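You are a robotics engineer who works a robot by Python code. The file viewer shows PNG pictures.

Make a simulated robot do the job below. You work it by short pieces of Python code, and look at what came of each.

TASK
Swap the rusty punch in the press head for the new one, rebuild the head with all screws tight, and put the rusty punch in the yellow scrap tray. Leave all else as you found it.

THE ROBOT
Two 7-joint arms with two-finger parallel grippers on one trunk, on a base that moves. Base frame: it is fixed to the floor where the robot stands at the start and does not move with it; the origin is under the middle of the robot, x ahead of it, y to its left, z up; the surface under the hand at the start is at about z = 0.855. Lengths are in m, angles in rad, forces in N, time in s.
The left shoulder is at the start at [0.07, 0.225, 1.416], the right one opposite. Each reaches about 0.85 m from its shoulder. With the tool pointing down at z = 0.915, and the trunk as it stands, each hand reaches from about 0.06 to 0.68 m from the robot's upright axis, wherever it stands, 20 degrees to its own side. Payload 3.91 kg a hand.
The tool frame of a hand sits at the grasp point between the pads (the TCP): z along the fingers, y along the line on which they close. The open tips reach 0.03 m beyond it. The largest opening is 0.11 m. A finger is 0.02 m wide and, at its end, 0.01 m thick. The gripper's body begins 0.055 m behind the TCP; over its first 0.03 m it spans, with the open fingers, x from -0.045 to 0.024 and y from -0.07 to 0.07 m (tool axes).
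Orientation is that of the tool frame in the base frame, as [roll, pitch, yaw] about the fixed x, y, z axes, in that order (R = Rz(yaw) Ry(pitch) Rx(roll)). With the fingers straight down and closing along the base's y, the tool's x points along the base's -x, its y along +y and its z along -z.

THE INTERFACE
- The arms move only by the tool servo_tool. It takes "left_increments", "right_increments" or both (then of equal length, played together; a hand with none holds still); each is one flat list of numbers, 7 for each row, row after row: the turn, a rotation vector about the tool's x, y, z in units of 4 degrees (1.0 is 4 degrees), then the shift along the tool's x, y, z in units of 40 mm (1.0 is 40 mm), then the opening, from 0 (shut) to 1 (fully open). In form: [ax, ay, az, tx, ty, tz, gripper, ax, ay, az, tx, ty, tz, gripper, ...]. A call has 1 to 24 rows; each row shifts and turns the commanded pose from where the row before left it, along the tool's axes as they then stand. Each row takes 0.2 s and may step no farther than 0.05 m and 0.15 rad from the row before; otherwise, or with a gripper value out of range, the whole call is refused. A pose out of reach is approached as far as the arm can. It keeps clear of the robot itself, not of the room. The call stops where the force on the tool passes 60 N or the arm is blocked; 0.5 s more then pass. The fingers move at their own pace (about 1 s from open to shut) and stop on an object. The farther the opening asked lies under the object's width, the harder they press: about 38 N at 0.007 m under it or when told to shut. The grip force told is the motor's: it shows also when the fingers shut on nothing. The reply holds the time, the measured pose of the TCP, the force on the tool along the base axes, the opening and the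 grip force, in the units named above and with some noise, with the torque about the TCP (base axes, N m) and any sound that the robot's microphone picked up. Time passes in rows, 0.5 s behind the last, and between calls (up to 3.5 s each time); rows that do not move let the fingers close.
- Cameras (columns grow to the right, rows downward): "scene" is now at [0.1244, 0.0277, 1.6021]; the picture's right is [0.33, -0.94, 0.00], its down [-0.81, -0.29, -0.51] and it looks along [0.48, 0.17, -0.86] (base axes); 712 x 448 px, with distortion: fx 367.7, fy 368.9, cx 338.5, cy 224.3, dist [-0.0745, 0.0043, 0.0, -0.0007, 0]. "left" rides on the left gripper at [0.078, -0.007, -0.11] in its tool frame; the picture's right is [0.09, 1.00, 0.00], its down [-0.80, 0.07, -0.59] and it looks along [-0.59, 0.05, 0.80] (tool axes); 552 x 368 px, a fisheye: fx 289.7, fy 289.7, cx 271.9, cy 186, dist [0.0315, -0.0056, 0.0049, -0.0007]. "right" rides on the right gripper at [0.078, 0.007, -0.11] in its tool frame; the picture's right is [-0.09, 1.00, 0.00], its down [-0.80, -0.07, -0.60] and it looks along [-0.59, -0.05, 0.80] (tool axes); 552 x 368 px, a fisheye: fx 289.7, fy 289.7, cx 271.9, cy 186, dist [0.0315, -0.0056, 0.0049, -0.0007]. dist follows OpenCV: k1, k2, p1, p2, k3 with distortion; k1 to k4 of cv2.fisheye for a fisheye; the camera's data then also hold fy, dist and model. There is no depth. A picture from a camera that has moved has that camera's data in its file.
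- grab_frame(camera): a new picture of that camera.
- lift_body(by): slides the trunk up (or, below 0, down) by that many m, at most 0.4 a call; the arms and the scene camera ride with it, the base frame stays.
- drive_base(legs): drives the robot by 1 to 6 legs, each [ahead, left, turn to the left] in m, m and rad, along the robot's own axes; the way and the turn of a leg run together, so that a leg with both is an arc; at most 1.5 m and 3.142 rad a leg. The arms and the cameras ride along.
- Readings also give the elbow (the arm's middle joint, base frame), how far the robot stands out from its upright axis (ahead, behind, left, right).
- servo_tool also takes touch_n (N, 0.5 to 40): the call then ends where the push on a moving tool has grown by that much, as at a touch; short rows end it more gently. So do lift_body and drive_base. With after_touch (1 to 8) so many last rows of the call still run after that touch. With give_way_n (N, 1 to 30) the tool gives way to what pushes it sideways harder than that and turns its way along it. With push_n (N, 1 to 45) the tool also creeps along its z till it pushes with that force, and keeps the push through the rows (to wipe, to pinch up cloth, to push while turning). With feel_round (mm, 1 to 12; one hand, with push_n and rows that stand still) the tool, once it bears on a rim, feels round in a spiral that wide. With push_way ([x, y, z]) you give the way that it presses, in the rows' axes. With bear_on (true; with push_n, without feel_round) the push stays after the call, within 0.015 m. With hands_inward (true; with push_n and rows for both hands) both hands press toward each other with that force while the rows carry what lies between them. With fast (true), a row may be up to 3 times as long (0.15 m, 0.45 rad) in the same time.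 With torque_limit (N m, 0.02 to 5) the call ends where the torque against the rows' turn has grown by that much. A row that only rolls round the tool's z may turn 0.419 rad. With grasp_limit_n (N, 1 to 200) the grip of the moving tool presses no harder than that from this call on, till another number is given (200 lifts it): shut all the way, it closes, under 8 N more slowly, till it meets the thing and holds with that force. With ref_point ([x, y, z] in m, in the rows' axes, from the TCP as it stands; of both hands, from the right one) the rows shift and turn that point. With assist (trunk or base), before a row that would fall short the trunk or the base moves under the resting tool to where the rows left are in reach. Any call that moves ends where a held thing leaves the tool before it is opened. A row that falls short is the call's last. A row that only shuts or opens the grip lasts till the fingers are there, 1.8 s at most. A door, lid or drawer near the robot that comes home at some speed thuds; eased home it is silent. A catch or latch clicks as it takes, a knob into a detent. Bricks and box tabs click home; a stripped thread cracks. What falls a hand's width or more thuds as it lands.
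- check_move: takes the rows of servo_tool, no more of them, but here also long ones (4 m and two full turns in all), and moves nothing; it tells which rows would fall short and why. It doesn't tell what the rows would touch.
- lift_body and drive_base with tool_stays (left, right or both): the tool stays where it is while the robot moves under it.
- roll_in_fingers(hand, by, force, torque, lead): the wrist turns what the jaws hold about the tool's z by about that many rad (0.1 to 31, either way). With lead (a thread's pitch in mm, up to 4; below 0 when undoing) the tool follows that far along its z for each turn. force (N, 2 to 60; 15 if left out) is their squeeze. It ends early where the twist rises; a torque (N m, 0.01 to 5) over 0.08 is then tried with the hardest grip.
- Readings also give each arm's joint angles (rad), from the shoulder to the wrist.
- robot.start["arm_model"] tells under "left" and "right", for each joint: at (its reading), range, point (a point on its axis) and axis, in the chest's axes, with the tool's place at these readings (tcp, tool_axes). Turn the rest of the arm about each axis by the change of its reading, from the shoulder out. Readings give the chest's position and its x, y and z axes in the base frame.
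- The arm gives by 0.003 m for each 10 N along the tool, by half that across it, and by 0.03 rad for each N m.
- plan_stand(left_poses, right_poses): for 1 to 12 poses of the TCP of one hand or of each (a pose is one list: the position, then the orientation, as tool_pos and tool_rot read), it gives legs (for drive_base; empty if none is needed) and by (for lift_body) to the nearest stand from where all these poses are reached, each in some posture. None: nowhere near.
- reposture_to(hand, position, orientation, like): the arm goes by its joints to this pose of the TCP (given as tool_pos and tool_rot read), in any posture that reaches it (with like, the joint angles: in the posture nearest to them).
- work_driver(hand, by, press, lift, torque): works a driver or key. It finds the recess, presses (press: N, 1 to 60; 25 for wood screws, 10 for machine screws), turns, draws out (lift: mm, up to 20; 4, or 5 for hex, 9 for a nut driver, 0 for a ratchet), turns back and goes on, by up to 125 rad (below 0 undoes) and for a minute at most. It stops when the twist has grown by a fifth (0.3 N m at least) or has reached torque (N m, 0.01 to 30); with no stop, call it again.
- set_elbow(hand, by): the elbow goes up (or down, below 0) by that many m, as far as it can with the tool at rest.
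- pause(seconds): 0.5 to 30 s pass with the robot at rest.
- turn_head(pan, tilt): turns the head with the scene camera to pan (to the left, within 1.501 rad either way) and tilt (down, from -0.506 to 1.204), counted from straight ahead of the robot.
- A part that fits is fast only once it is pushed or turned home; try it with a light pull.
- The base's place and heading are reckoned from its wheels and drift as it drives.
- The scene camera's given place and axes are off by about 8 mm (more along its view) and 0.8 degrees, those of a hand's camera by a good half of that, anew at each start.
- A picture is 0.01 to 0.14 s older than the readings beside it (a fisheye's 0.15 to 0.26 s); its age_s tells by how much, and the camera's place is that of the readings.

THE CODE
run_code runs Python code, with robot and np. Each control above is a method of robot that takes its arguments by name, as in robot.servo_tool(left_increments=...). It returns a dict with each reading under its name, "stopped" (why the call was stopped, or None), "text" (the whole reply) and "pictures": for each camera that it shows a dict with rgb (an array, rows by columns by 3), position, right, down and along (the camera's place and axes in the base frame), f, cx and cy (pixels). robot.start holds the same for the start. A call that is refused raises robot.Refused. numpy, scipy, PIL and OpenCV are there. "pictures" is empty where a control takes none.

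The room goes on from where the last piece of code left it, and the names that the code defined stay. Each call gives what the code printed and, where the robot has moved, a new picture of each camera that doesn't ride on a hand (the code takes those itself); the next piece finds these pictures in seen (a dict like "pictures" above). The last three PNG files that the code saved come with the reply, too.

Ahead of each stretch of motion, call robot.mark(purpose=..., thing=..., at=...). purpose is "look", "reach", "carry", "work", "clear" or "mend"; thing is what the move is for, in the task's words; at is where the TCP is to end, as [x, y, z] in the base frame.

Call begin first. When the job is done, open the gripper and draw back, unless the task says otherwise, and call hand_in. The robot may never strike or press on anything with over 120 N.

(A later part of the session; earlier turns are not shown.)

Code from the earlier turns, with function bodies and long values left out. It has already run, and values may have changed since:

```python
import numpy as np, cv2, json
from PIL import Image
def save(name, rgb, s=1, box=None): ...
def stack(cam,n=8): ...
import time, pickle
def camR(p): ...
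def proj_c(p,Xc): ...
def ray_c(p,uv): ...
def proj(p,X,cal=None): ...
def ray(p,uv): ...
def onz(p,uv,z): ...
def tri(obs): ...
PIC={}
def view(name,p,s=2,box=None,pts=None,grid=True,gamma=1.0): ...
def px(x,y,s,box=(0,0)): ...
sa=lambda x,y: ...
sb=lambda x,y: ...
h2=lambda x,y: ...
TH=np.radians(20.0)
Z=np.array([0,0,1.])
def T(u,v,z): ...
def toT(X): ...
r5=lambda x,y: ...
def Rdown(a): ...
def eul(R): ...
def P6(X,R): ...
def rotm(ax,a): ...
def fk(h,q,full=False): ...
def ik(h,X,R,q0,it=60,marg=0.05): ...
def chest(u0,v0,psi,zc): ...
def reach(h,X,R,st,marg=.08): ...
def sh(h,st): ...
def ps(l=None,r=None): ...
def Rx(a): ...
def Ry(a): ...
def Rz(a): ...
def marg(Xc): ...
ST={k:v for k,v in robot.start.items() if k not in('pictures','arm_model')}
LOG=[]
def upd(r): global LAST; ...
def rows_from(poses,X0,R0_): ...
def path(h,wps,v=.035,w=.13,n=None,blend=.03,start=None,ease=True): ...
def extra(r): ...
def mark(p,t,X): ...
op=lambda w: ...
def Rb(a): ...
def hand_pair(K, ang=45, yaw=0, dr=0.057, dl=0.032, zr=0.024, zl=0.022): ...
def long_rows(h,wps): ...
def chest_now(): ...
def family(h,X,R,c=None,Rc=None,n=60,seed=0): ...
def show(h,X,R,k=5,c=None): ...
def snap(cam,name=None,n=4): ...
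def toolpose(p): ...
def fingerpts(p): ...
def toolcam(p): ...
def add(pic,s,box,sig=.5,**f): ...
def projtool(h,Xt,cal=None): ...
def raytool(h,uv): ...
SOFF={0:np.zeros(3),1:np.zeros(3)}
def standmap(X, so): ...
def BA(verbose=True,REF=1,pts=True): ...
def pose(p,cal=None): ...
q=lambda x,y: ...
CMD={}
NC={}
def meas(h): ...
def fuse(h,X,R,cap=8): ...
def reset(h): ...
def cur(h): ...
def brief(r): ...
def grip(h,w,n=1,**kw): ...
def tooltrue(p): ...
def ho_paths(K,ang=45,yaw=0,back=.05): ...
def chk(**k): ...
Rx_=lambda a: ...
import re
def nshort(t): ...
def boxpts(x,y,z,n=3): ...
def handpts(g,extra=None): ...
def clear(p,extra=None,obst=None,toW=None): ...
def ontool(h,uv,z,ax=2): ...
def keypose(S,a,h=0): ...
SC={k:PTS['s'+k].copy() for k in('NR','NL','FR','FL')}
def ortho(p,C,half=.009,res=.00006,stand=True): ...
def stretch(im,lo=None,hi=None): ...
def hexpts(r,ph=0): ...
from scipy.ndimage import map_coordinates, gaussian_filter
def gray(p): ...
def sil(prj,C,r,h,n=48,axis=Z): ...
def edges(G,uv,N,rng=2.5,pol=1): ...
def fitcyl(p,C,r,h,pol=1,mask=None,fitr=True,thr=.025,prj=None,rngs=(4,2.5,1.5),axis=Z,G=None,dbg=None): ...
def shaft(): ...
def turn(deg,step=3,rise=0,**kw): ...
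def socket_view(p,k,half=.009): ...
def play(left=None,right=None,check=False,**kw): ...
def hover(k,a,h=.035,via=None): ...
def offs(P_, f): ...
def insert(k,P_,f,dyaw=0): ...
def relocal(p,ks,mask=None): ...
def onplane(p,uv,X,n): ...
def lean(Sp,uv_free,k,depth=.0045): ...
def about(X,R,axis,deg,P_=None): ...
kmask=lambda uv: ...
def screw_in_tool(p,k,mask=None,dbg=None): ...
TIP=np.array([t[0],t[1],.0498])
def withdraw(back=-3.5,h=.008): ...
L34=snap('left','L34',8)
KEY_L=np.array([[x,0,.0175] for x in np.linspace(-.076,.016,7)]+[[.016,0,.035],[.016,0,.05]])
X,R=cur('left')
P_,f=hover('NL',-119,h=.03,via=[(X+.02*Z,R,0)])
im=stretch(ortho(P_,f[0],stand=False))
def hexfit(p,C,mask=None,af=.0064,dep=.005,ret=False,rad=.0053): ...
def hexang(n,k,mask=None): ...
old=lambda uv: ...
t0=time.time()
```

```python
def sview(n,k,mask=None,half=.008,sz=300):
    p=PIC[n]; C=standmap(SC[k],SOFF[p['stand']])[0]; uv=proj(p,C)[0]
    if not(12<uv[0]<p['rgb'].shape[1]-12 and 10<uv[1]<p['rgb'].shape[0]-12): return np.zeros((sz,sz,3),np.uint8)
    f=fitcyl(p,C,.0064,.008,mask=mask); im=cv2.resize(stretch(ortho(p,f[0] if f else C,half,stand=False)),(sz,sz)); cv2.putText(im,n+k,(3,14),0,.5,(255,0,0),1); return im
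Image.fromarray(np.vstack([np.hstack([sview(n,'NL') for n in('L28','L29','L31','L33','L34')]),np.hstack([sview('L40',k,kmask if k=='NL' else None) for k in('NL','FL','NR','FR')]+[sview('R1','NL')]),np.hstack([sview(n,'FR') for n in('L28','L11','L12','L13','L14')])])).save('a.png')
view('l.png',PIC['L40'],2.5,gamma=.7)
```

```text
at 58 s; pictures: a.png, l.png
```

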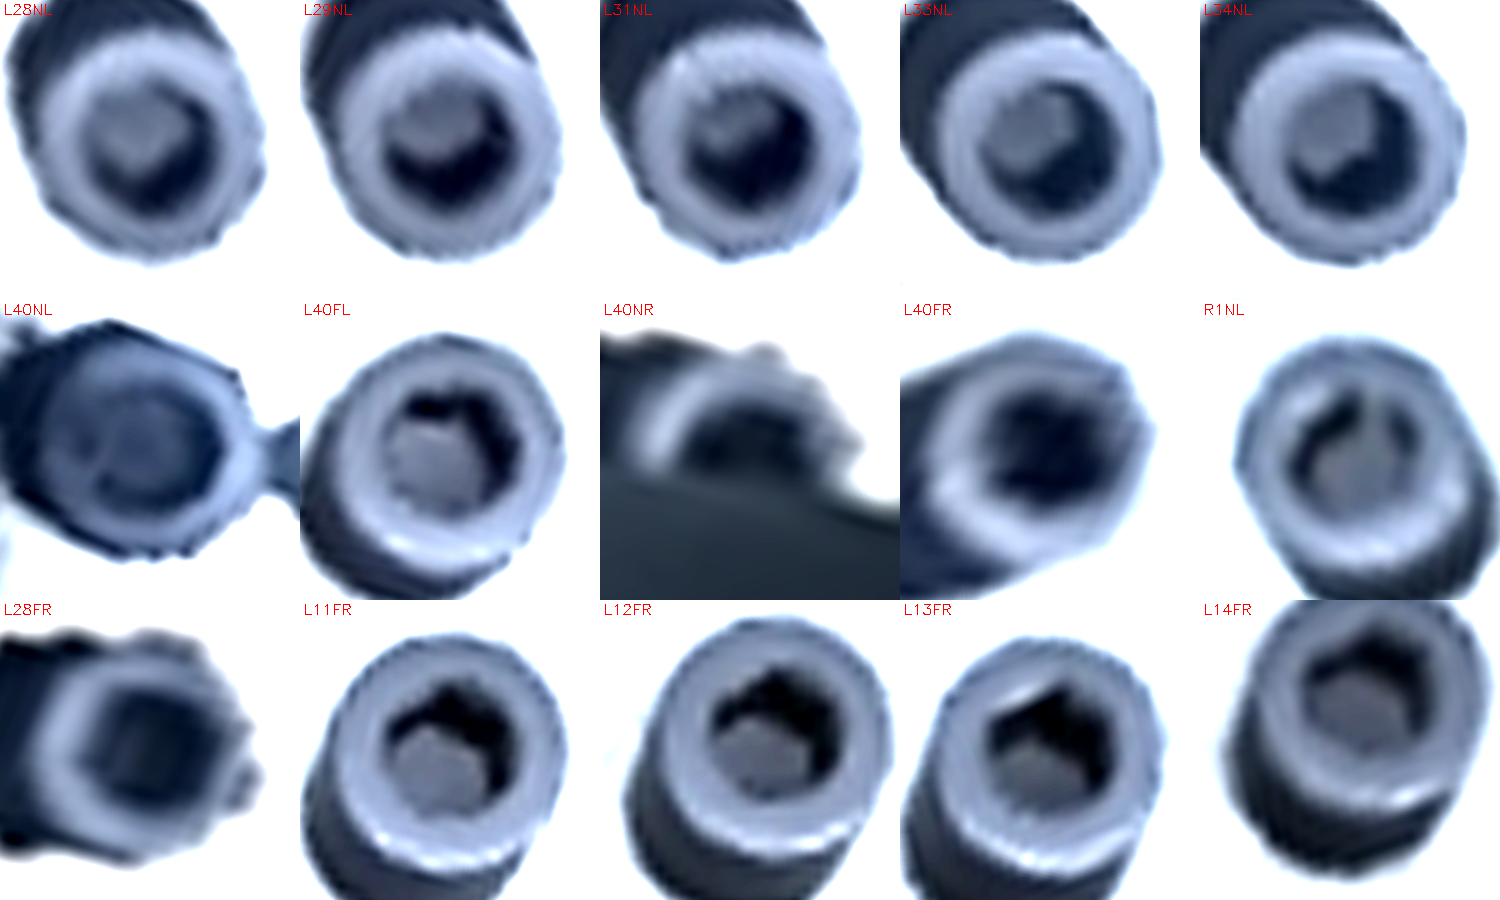

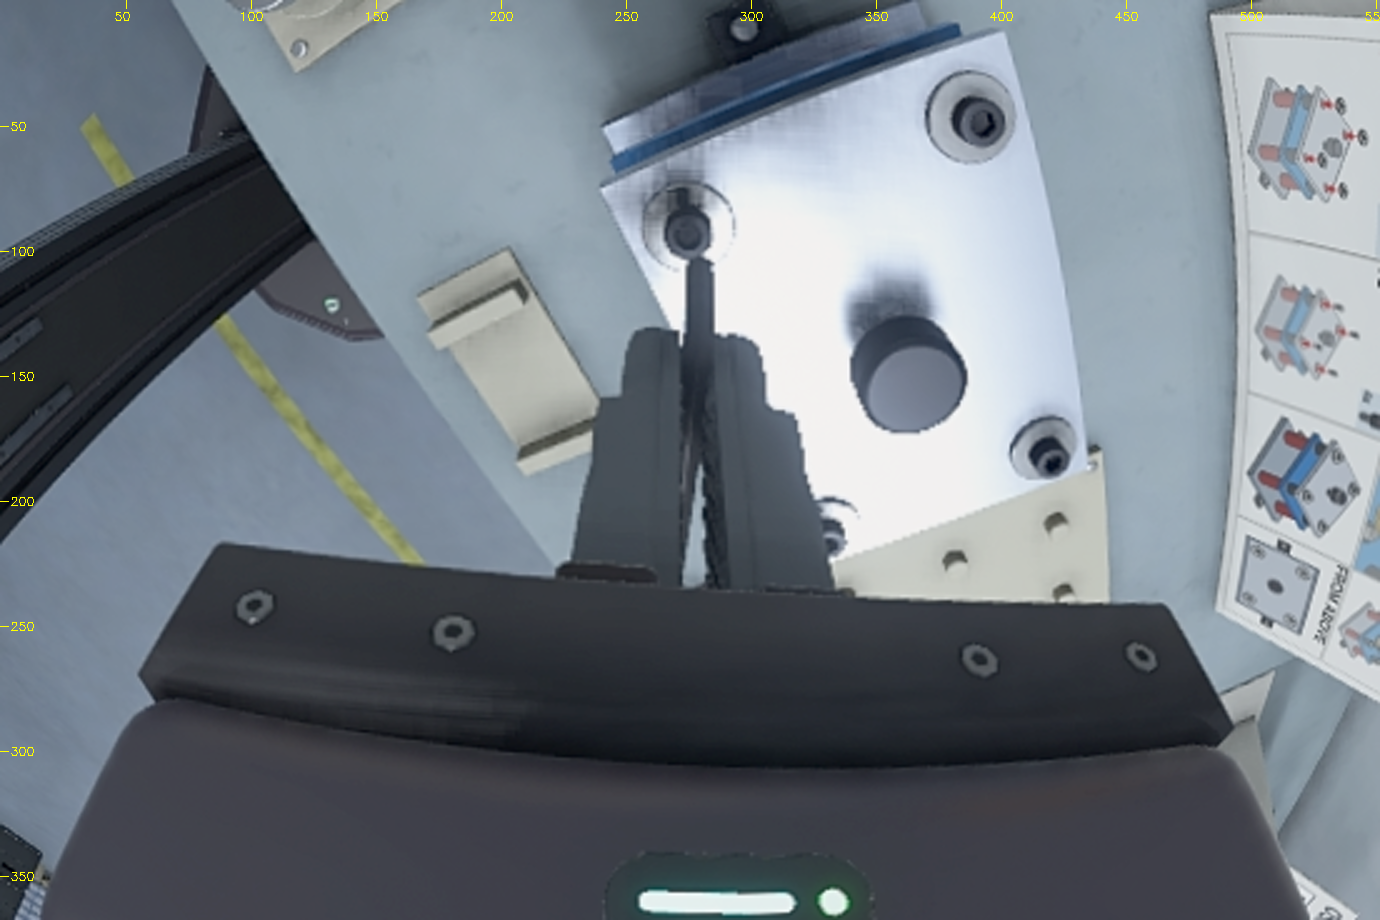

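```python
TIP=ontool('left',(279.4,107.5),.0498); print(TIP)
def insert(k,P_,f,dyaw=0):
    d=offs(P_,f); X,R=cur('left'); S=X+R@(TIP+d); Rn=rotm([0,0,1],np.radians(dyaw))@R
    Xg=S-Rn@TIP+.003*Z; mark('work','screw',Xg-.0075*Z)
    play(left=path('left',[(Xg+.012*Z,Rn),(Xg,)],v=.012),free=False,quiet=True)
    nm='L%d'%len(PIC); Q_=snap('left',nm,6); t,f2=screw_in_tool(Q_,k); e=ontool('left',proj(Q_,f2[0])[0],TIP[2]+.003)-TIP
    print(nm,'resid',e.round(4),f2[1:],'F',ST['left_force'],'z',meas('left')[0][2],tooltrue(Q_)[0][2].round(4))
    X,R=cur('left'); X1=X+R@np.array([np.clip(e[0],-.0012,.0012),np.clip(e[1],-.0012,.0012),0])*.9
    r=play(left=[(X1+R@np.array([0,0,.0012*i]),R,0) for i in range(1,9)],touch_n=3.5,free=False,quiet=True)
    nm='L%d'%len(PIC); Q_=snap('left',nm,4)
    zs=[cur('left')[0][2],meas('left')[0][2],tooltrue(Q_)[0][2]]
    print((r['stopped'] or '')[:17],'sank %.4f'%(X[2]-zs[0]),'z',np.round(zs,4),'depth %.4f'%(SC[k][2]+TIP[2]-np.mean(zs[1:])),'load',[np.round(x,2) for x in shaft()])
    return Q_,SC[k][2]+TIP[2]-np.mean(zs[1:])
Q_,dep=insert('NL',P_,f)
view('a.png',Q_,10,(250,70,310,170),gamma=.6)
if dep>.003:
    r=turn(12,2,torque_limit=.12)
    r=turn(18,3,torque_limit=.15)
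```

```text
[0.015  0.0005 0.0498]
L41 resid [0.0009 0.0013 0.003 ] (np.float64(0.006416550997693068), 30, 0.12452814158912634) F [-0.5, 0.1, 0.7] z 1.0205 1.02
stopped in row 5  sank 0.0026 z [1.0179 1.0179 1.0172] depth -0.0001 load [np.float64(-0.0), array([-0.76, -0.29,  0.29]), array([-0.01,  0.05,  0.  ])]
at 60 s; pictures: scene, a.png
```

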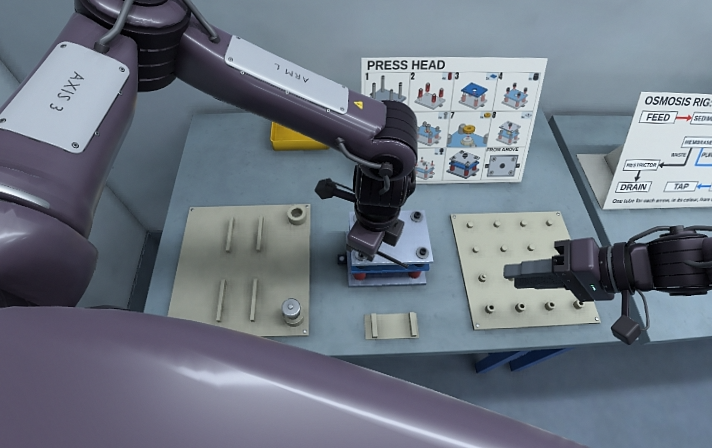

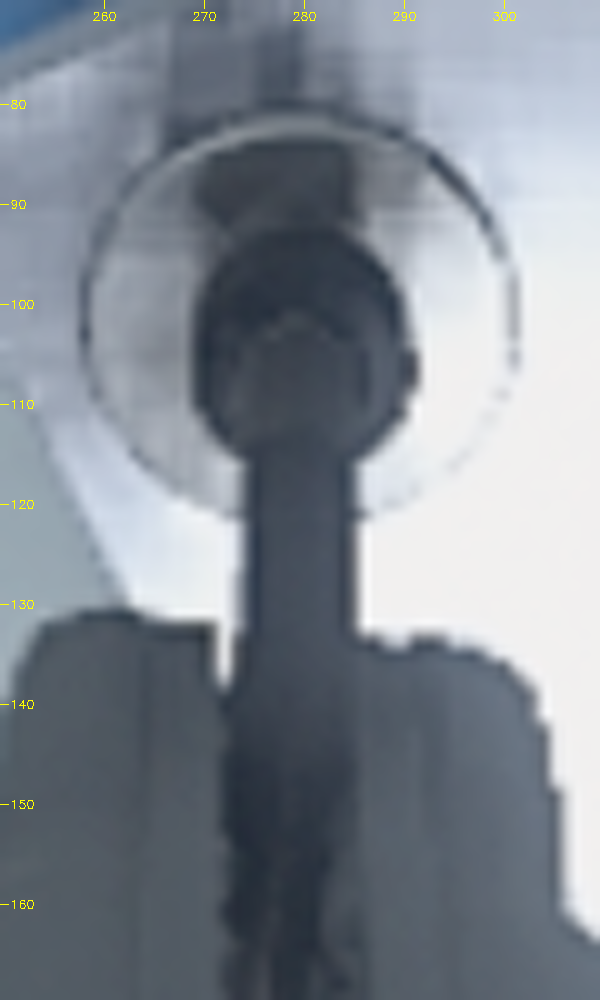

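```python
dbg=[]; t,f2=screw_in_tool(Q_,'NL',dbg=dbg); print(proj(Q_,f2[0]),ontool('left',proj(Q_,f2[0])[0],TIP[2])-TIP,f2[1:])
ims=[view(None,PIC[n],16,(263,86,297,126),gamma=.5,pts=np.vstack([projtool('left',TIP+hexpts(.0034))]+(dbg if n=='L42' else []))) for n in('L40','L41','L42')]
Image.fromarray(np.hstack(ims)).save('a.png')
for l in LOG[-3:]: print(l['time_s'],toT(l['left_tool_pos']),l['left_tool_rot'],l['chest position'],l['left_joint angles'])
```

```text
[[279.8224 106.9597]] [0.0003 0.0002 0.    ] (np.float64(0.006369057364179533), 35, 0.11543895251228384)
57.6 [0.4947 0.0918 1.0494] [3.138, -0.007, 1.413] [0.0071, 0.1812, 1.4227] [1.676, 0.379, -2.065, 1.77, -1.11, -0.002, 1.213]
58.9 [0.4904 0.0916 1.0205] [3.138, -0.007, 1.413] [0.007, 0.1812, 1.4227] [1.613, 0.351, -2.087, 1.724, -1.072, -0.042, 1.197]
60.4 [0.4924 0.0907 1.0179] [3.137, -0.005, 1.413] [0.0071, 0.1813, 1.4227] [1.609, 0.351, -2.089, 1.717, -1.068, -0.044, 1.192]
at 60 s; pictures: a.png
```

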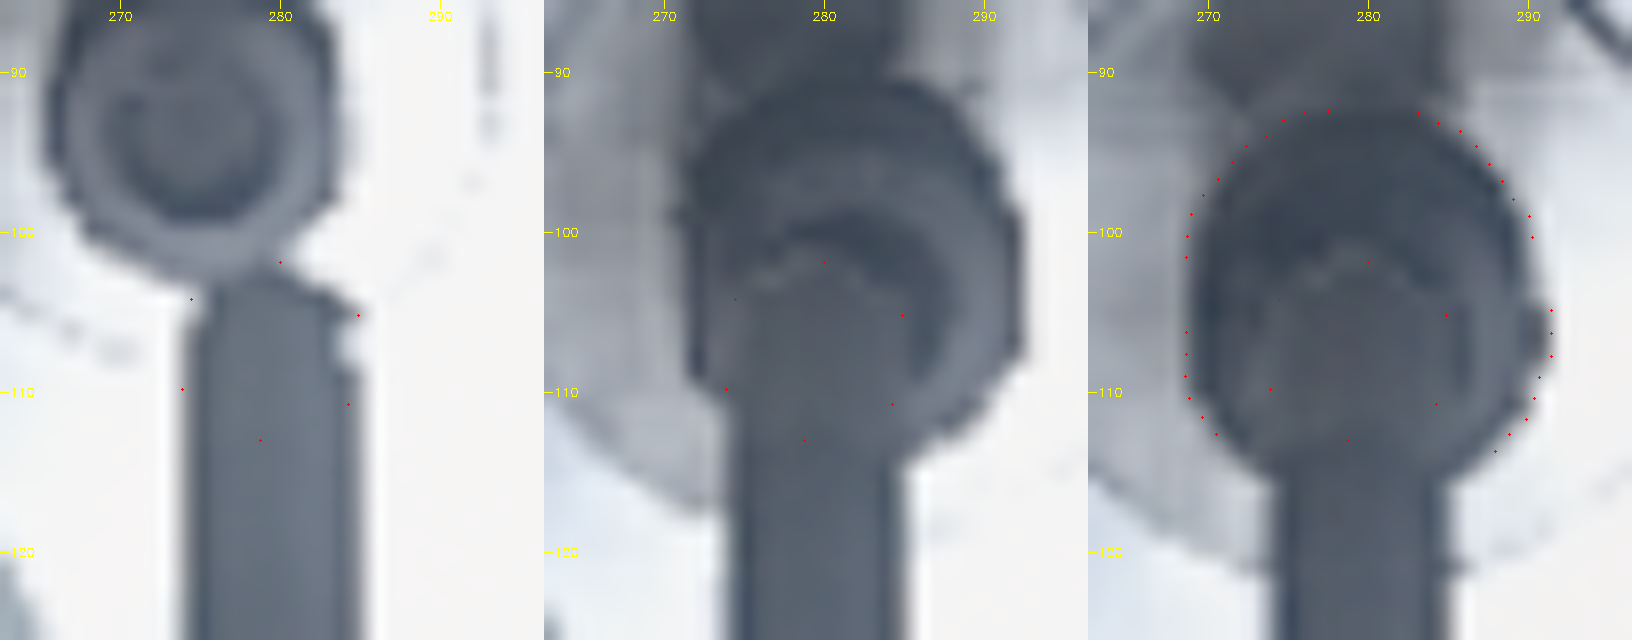

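```python
def rock(seq,push=4,k=None):
    X,R=cur('left'); z0=meas('left')[0][2]
    p=[(*about(X,R,[0,0,-1],a),0) for a in seq]
    r=play(left=p,push_n=push,free=False,quiet=True)
    Xm,Rm=meas('left'); Xe,Re=p[-1][:2]; CMD['left']=(np.r_[Xe[:2],Xm[2]],Re); NC['left']=2
    nm='L%d'%len(PIC); Q_=snap('left',nm,4); z=(Xm[2]+tooltrue(Q_)[0][2])/2
    dep=SC[k][2]+TIP[2]-z
    print(nm,'rock',r['stopped'],'sank %.4f depth %.4f'%(z0-Xm[2],dep),[np.round(x,2) for x in shaft()],{a:b for a,b in extra(r).items() if 'allow' not in a}); return Q_,dep
X,R=cur('left'); CMD['left']=(X,R)
Q_,dep=rock([0,2,4,2,0,-2,-4,-2,0,0],k='NL')
view('a.png',Q_,10,(250,70,310,170),gamma=.6)
```

```text
L43 rock None sank 0.0046 depth 0.0043 [np.float64(0.03), array([-2.2 ,  1.41, -3.49]), array([ 0.04,  0.04, -0.03])] {}
at 63 s; pictures: scene, a.png
```

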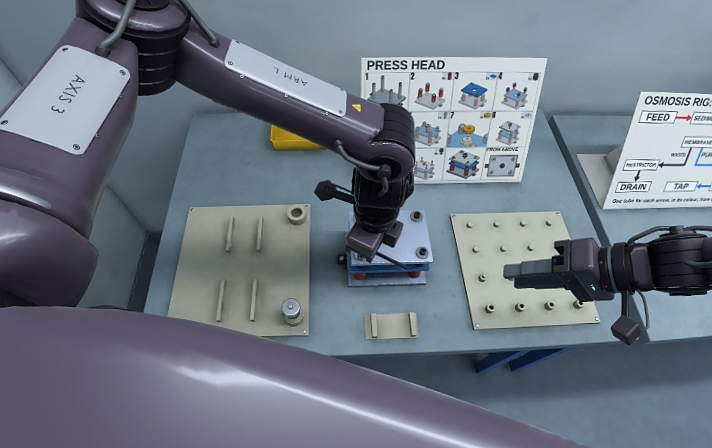

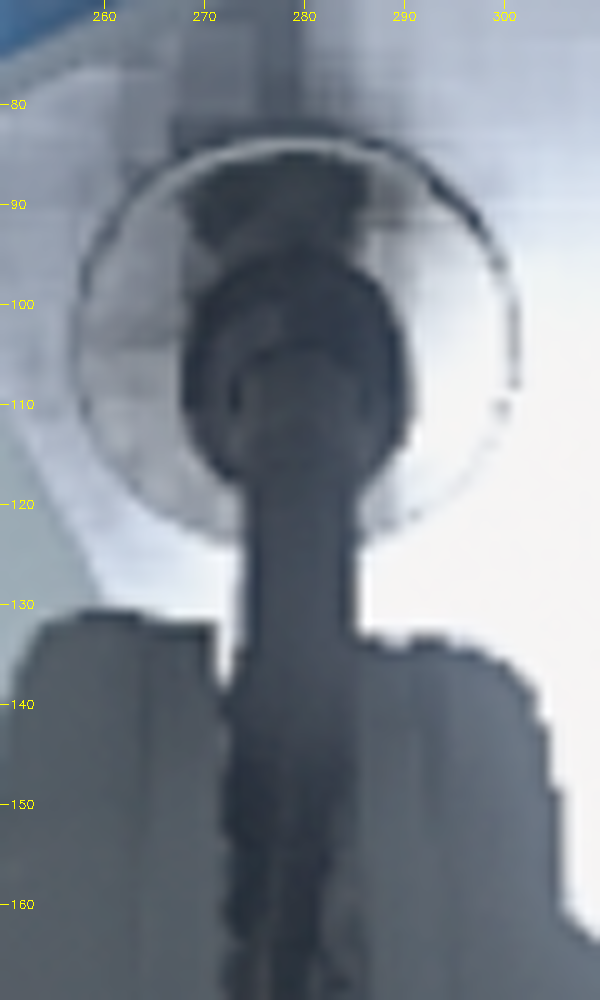

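```python
r=turn(-14,1.5,torque_limit=.25)
print(r['text'][-250:])
```

```text
yaw -132.6 turned -13.6  Tz 0.19  F(tool) [ 0.4  3.1 -1. ] Mtip(tool) [ 0.11 -0.14 -0.19] op 0.0047 gf 38 z 1.0113  {}
 0.1827, -0.001]
stands out: [0.489, 0.265, 0.383, 0.565]
chest position: [0.0078, 0.1814, 1.4223]
chest axes: [[1.0, -0.0005, -0.0043], [0.0005, 1.0, 0.0013], [0.0043, -0.0013, 1.0]]
head pan, tilt: [0.34, 1.033]
stops so far: 1, the hardest at 64 N
at 66 s; pictures: scene
```

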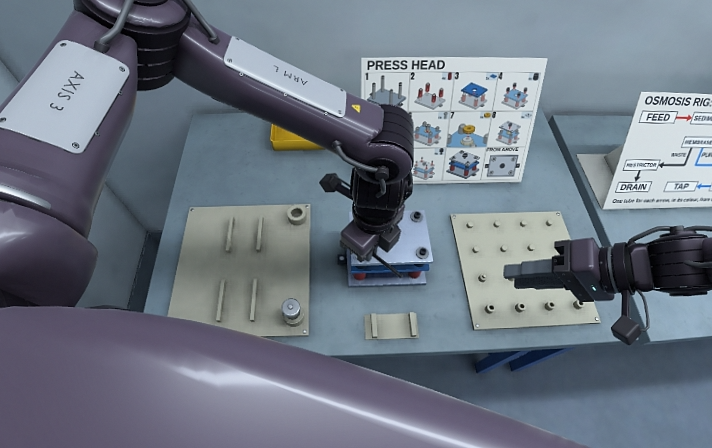

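```python
for d in(14,10,12,14):
    r=turn(d,3.5,torque_limit=.6)
r=withdraw()
```

```text
yaw -119.7 turned 13.3  Tz -0.12  F(tool) [-0.   3.2 -4.9] Mtip(tool) [ 0.12 -0.11  0.12] op 0.0047 gf 38 z 1.0130  {}
yaw -109.6 turned 9.4  Tz -0.12  F(tool) [-1.4  3.7 -4. ] Mtip(tool) [ 0.1  -0.06  0.12] op 0.0047 gf 38 z 1.0135  {}
yaw -97.3 turned 11.7  Tz -0.12  F(tool) [-2.   4.9 -1.3] Mtip(tool) [ 0.16 -0.03  0.12] op 0.0047 gf 38 z 1.0136  {}
yaw -83.3 turned 13.7  Tz -0.11  F(tool) [-2.1  2.1 -1.5] Mtip(tool) [-0.01 -0.04  0.11] op 0.0047 gf 38 z 1.0134  {}
withdraw None rose 0.0064 [np.float64(-0.02), array([-0.29,  0.41,  1.  ]), array([-0.01,  0.02,  0.02])]
at 73 s; pictures: scene
```

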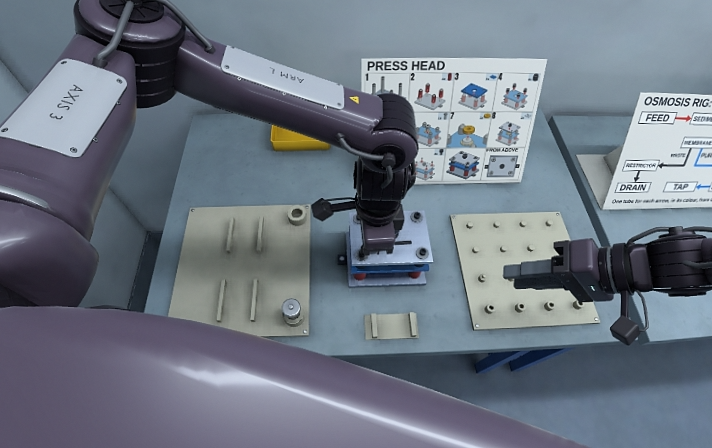

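```python
TIP=ontool('left',(279.5,106.9),.0498)
X,R=cur('left')
P_,f=hover('FR',-119,h=.03,via=[(X+.026*Z,R,0)])
view('b.png',P_,14,(255,68,305,128),gamma=.55,pts=projtool('left',TIP+hexpts(.0034)))
Q_,dep=insert('FR',P_,f)
if dep<.003: Q_,dep=rock([0,2,4,2,0,-2,-4,-2,0],k='FR')
view('a.png',Q_,10,(250,70,310,170),gamma=.6)
if dep>.003:
    r=turn(40,5,torque_limit=1.0)
    if not r['stopped']: r=withdraw()
```

```text
L44 FR clear {'head': (0.011, 0), 'knob': (0.014, 4)} offset [-0.0013 -0.0016  0.0278] fit [ 0.5875 -0.0149  0.9677] (np.float64(0.006311492156946842), 32, 0.08940027734580648) z cam/read/cmd 1.0451 1.0453 1.0467
L45 resid [-0.0001  0.0023  0.003 ] (np.float64(0.006335908204836878), 30, 0.07253597326897611) F [-0.2, -0.5, -0.2] z 1.0193 1.0213
stopped in row 5  sank 0.0036 z [1.0177 1.0177 1.0181] depth -0.0004 load [np.float64(-0.01), array([ 0.2 , -0.64,  0.5 ]), array([-0.03,  0.01,  0.01])]
L47 rock None sank 0.0002 depth -0.0008 [np.float64(0.0), array([-0.14,  1.45, -4.8 ]), array([ 0.08,  0.  , -0.  ])] {}
at 80 s; pictures: scene, b.png, a.png
```

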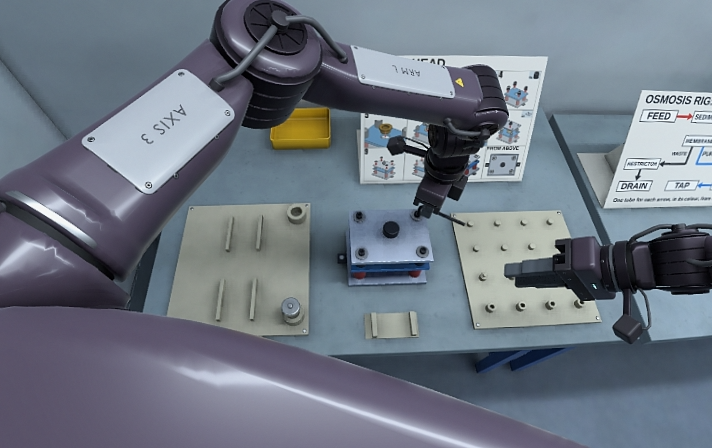

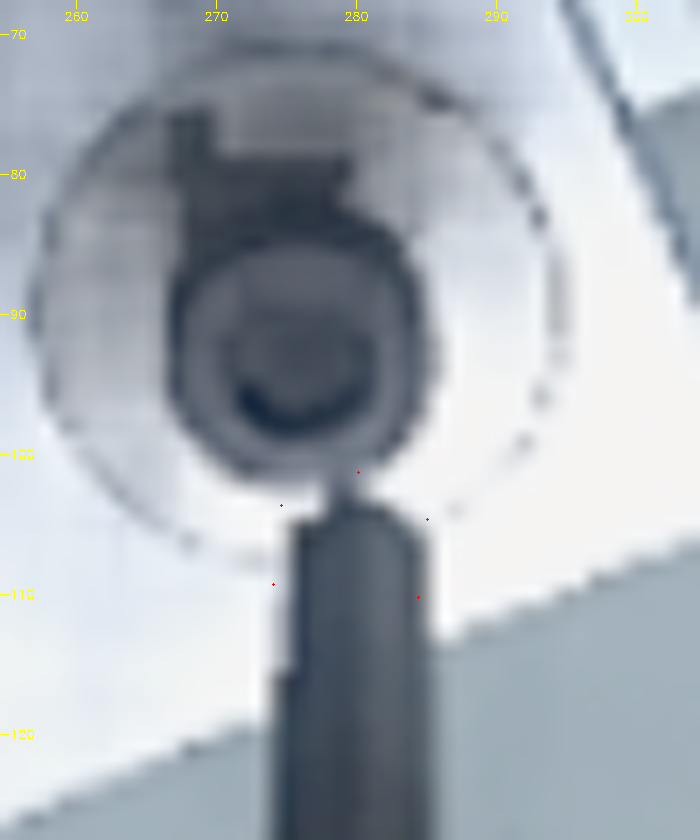

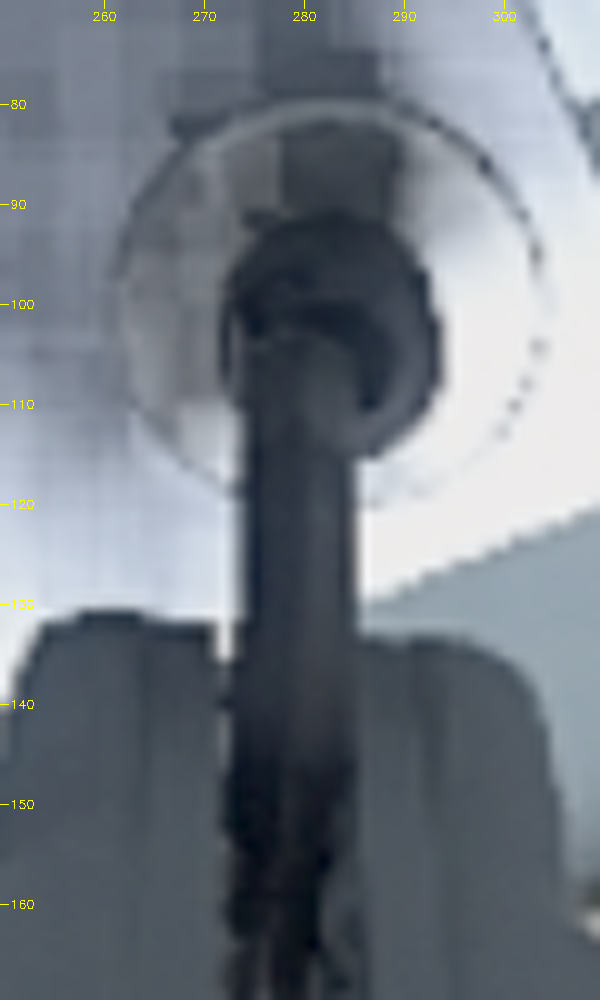

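```python
def resid(k,h,n=6):
    nm='L%d'%len(PIC); Q_=snap('left',nm,n); t,f2=screw_in_tool(Q_,k); e=ontool('left',proj(Q_,f2[0])[0],TIP[2]+h)-TIP; e[2]=0
    print(nm,'resid',e.round(4),f2[1:]); return e
TIP=ontool('left',(279.6,107.4),.0498)
e=resid('FR',0)
X,R=cur('left')
play(left=[(X+.002*Z,R,0),(X+.002*Z+R@e*.6,R,0),(X+.0018*Z+R@e,R,0)],free=False,quiet=True)
e=resid('FR',.001)
X,R=cur('left'); X1=X+R@e*.8
r=play(left=[(X1+R@np.array([0,0,.0012*i]),R,0) for i in range(0,7)],touch_n=3.5,free=False,quiet=True)
print(r['stopped'],SC['FR'][2]+TIP[2]-meas('left')[0][2],shaft())
e=resid('FR',0); view('a.png',PIC['L%d'%(len(PIC)-1)],10,(250,70,310,170),gamma=.6)
```

```text
L48 resid [0.0013 0.0016 0.    ] (np.float64(0.006430173128460622), 32, 0.08298834008085944)
L49 resid [-0.0001  0.0012  0.    ] (np.float64(0.006307511083642376), 32, 0.10374771672018426)
stopped in row 7 (left hand): the force on the tool changed by as much as was asked; the commanded pose now lies on the row's line, as far along as the tool got 0.003959931185879562 (np.float64(0.0), array([ 0.0009, -0.0002, -0.3   ]), array([ 0.0002, -0.0046,  0.    ]))
L50 resid [-0.0018 -0.0005  0.    ] (np.float64(0.006398396593635928), 36, 0.09628192251089361)
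at 83 s; pictures: scene, a.png
```

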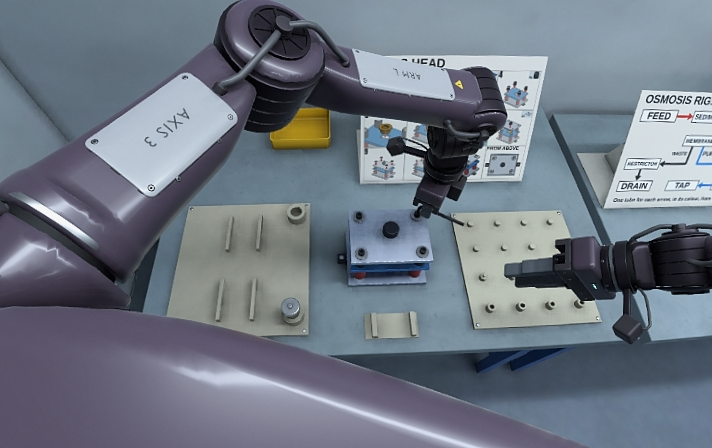

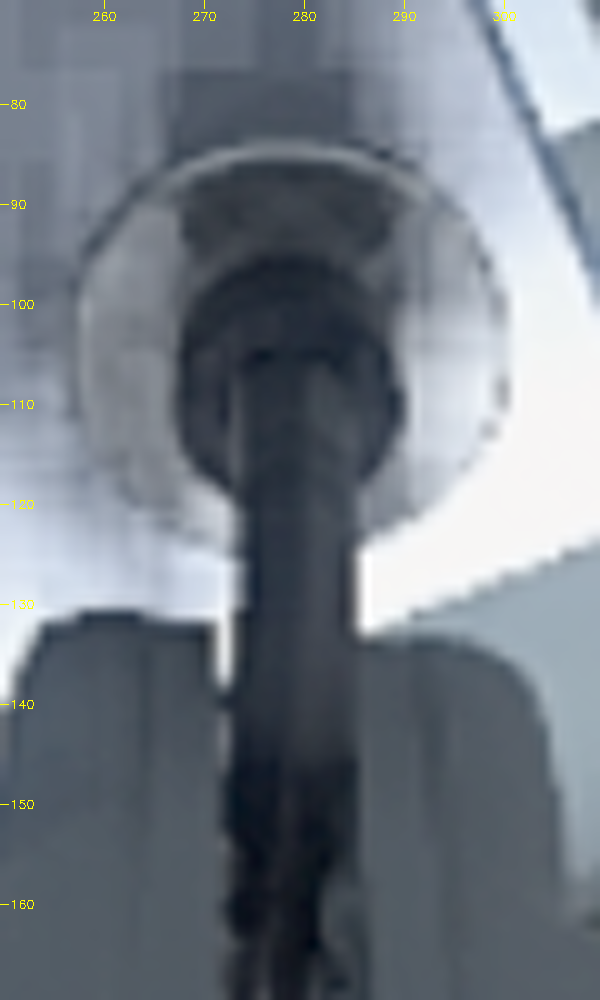

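```python
mark('work','screw',cur('left')[0])
r=turn(40,5,torque_limit=1.0)
if not r['stopped']:
    r=withdraw()
    if not r['stopped']:
        X,R=cur('left'); LPARK=(np.array([.40,.183+.36,1.08]),Rx_(-20)@Rb(-70))
        p=path('left',[(X+.045*Z,R,0),(*LPARK,0)],v=.04,w=.12)
        ok,t=chk(left=p); print(t,clear(p[2:],KEY_L))
        if ok:
            mark('clear','hex key',LPARK[0]); r=play(left=p); print(ST['left_joint angles'],ST['chest position'])
            L51=snap('left','L51'); view('l.png',L51,2)
```

```text
yaw -79.2 turned 39.9  Tz -0.05  F(tool) [2.7 2.2 1. ] Mtip(tool) [ 0.07 -0.1   0.05] op 0.0047 gf 38 z 1.0139  {}
withdraw None rose 0.0084 [np.float64(0.04), array([-0.95,  0.97,  0.5 ]), array([ 0.06,  0.05, -0.04])]
check 14 rows: every row is in reach {'head': (0.05, 0), 'knob': (0.042, 1)}
t=90.3 stopped=None
 l T[0.5658 0.3746 1.0782] err[ 4.2  1.1 -1.8]/[ 0.1  0.  -0. ] yaw -88.8 z[-0.118 -0.32  -0.94 ] F[-0.1  0.3  0.2] M[0.01 0.02 0.04] op 0.0047 gf 38
 r T[ 0.3986 -0.142   1.0904] err[3.6 1.6 0.2]/[0.1 0.  0.1] yaw -16.4 z[ 0.24   0.667 -0.706] F[ 0.2 -0.7  0.2] M[-0.01  0.03  0.03] op 0.0295 gf 0 {"left joints allow a turn about the tool's z of": [3.665, -2.269]}
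[1.623, 1.431, -1.916, 1.81, -1.155, 0.262, 0.731] [0.0064, 0.1831, 1.4181]
at 90 s; pictures: scene, l.png
```

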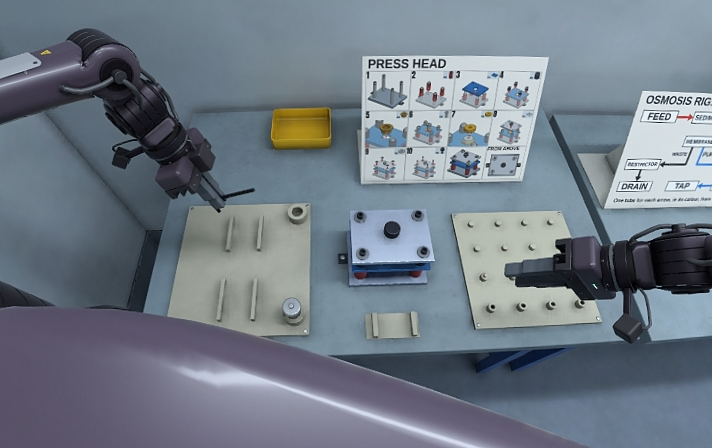

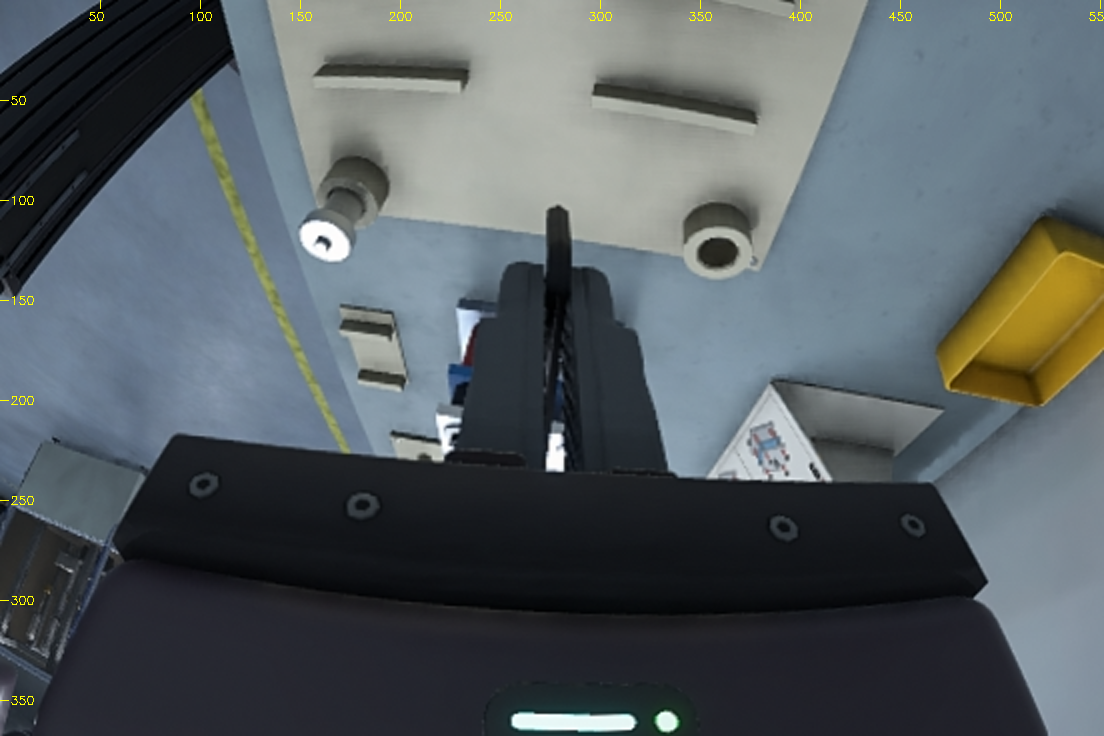

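```python
L51=snap('left','L51',12); S51=snap('scene','S51',12)
view('a.png',L51,7,(140,20,250,140),gamma=.8); view('b.png',L51,7,(285,30,395,145),gamma=.8); view('c.png',S51,7,(200,195,320,340),gamma=.8)
base=np.array(ST['robot x, y, heading']); print(base)
def toCur(st):  # map world poses for a candidate stand (u0,v0,psi) into today's base frame
    c=T(st[0],st[1],0); Rs=rotm([0,0,1],TH+np.radians(st[2])); c0=np.array([base[0],base[1],0]); R0_=rotm([0,0,1],base[2])
    return lambda X,R:(c0+R0_@Rs.T@(X-c),R0_@Rs.T@R)
print(toT([base[0],base[1],0]))
def chain(st,a=90):
    m=toCur(st); w=[]; nm=[]
    def go(n,u,v,zs,aa=a):
        for z in zs: w.append((*m(T(u,v,z),Rdown(aa)),.3)); nm.append((n,z))
    go('NR',.503,-.014,[1.04,.99,1.04]); go('s4',.42,-.362,[.98,.90,.98]); go('s1',.417,-.165,[.90,1.0]); go('FL',.585,.106,[1.04,.99]); go('ctr',.544,.046,[1.06,.95,1.06])
    go('rail',.445,.36,[1.03,.91,1.0]); go('newp',.413,.243,[.93,1.03]); go('ring',.65,.246,[1.02,.93])
    out=[]
    for idx in ([0,1,2,3,4,5,6,7,8,9],[0,10,11,12,13,14,15,16,17],[0,10,18,19]):
        t=robot.check_move(right_increments=long_rows('right',[w[i] for i in idx]))['text']
        mm=re.search(r'fall short: row ([\d, ]+) \((.{0,70})',t)
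        out.append('ok' if not mm else ([nm[idx[int(j)-1]] for j in mm.group(1).split(',')],mm.group(2)))
    return out
for st in[(.064,.171,20),(.064,.171,10),(.09,.19,12),(.10,.20,5),(.10,.17,15)]: print(st,chain(st))
```

```text
[ 0.0022  0.1827 -0.001 ]
[0.0646 0.1709 0.    ]
(0.064, 0.171, 20) ['ok', 'ok', 'ok']
(0.064, 0.171, 10) ['ok', 'ok', 'ok']
(0.09, 0.19, 12) ['ok', 'ok', 'ok']
(0.1, 0.2, 5) ['ok', 'ok', 'ok']
(0.1, 0.17, 15) ['ok', 'ok', 'ok']
at 90 s; pictures: scene, a.png, b.png, c.png
```

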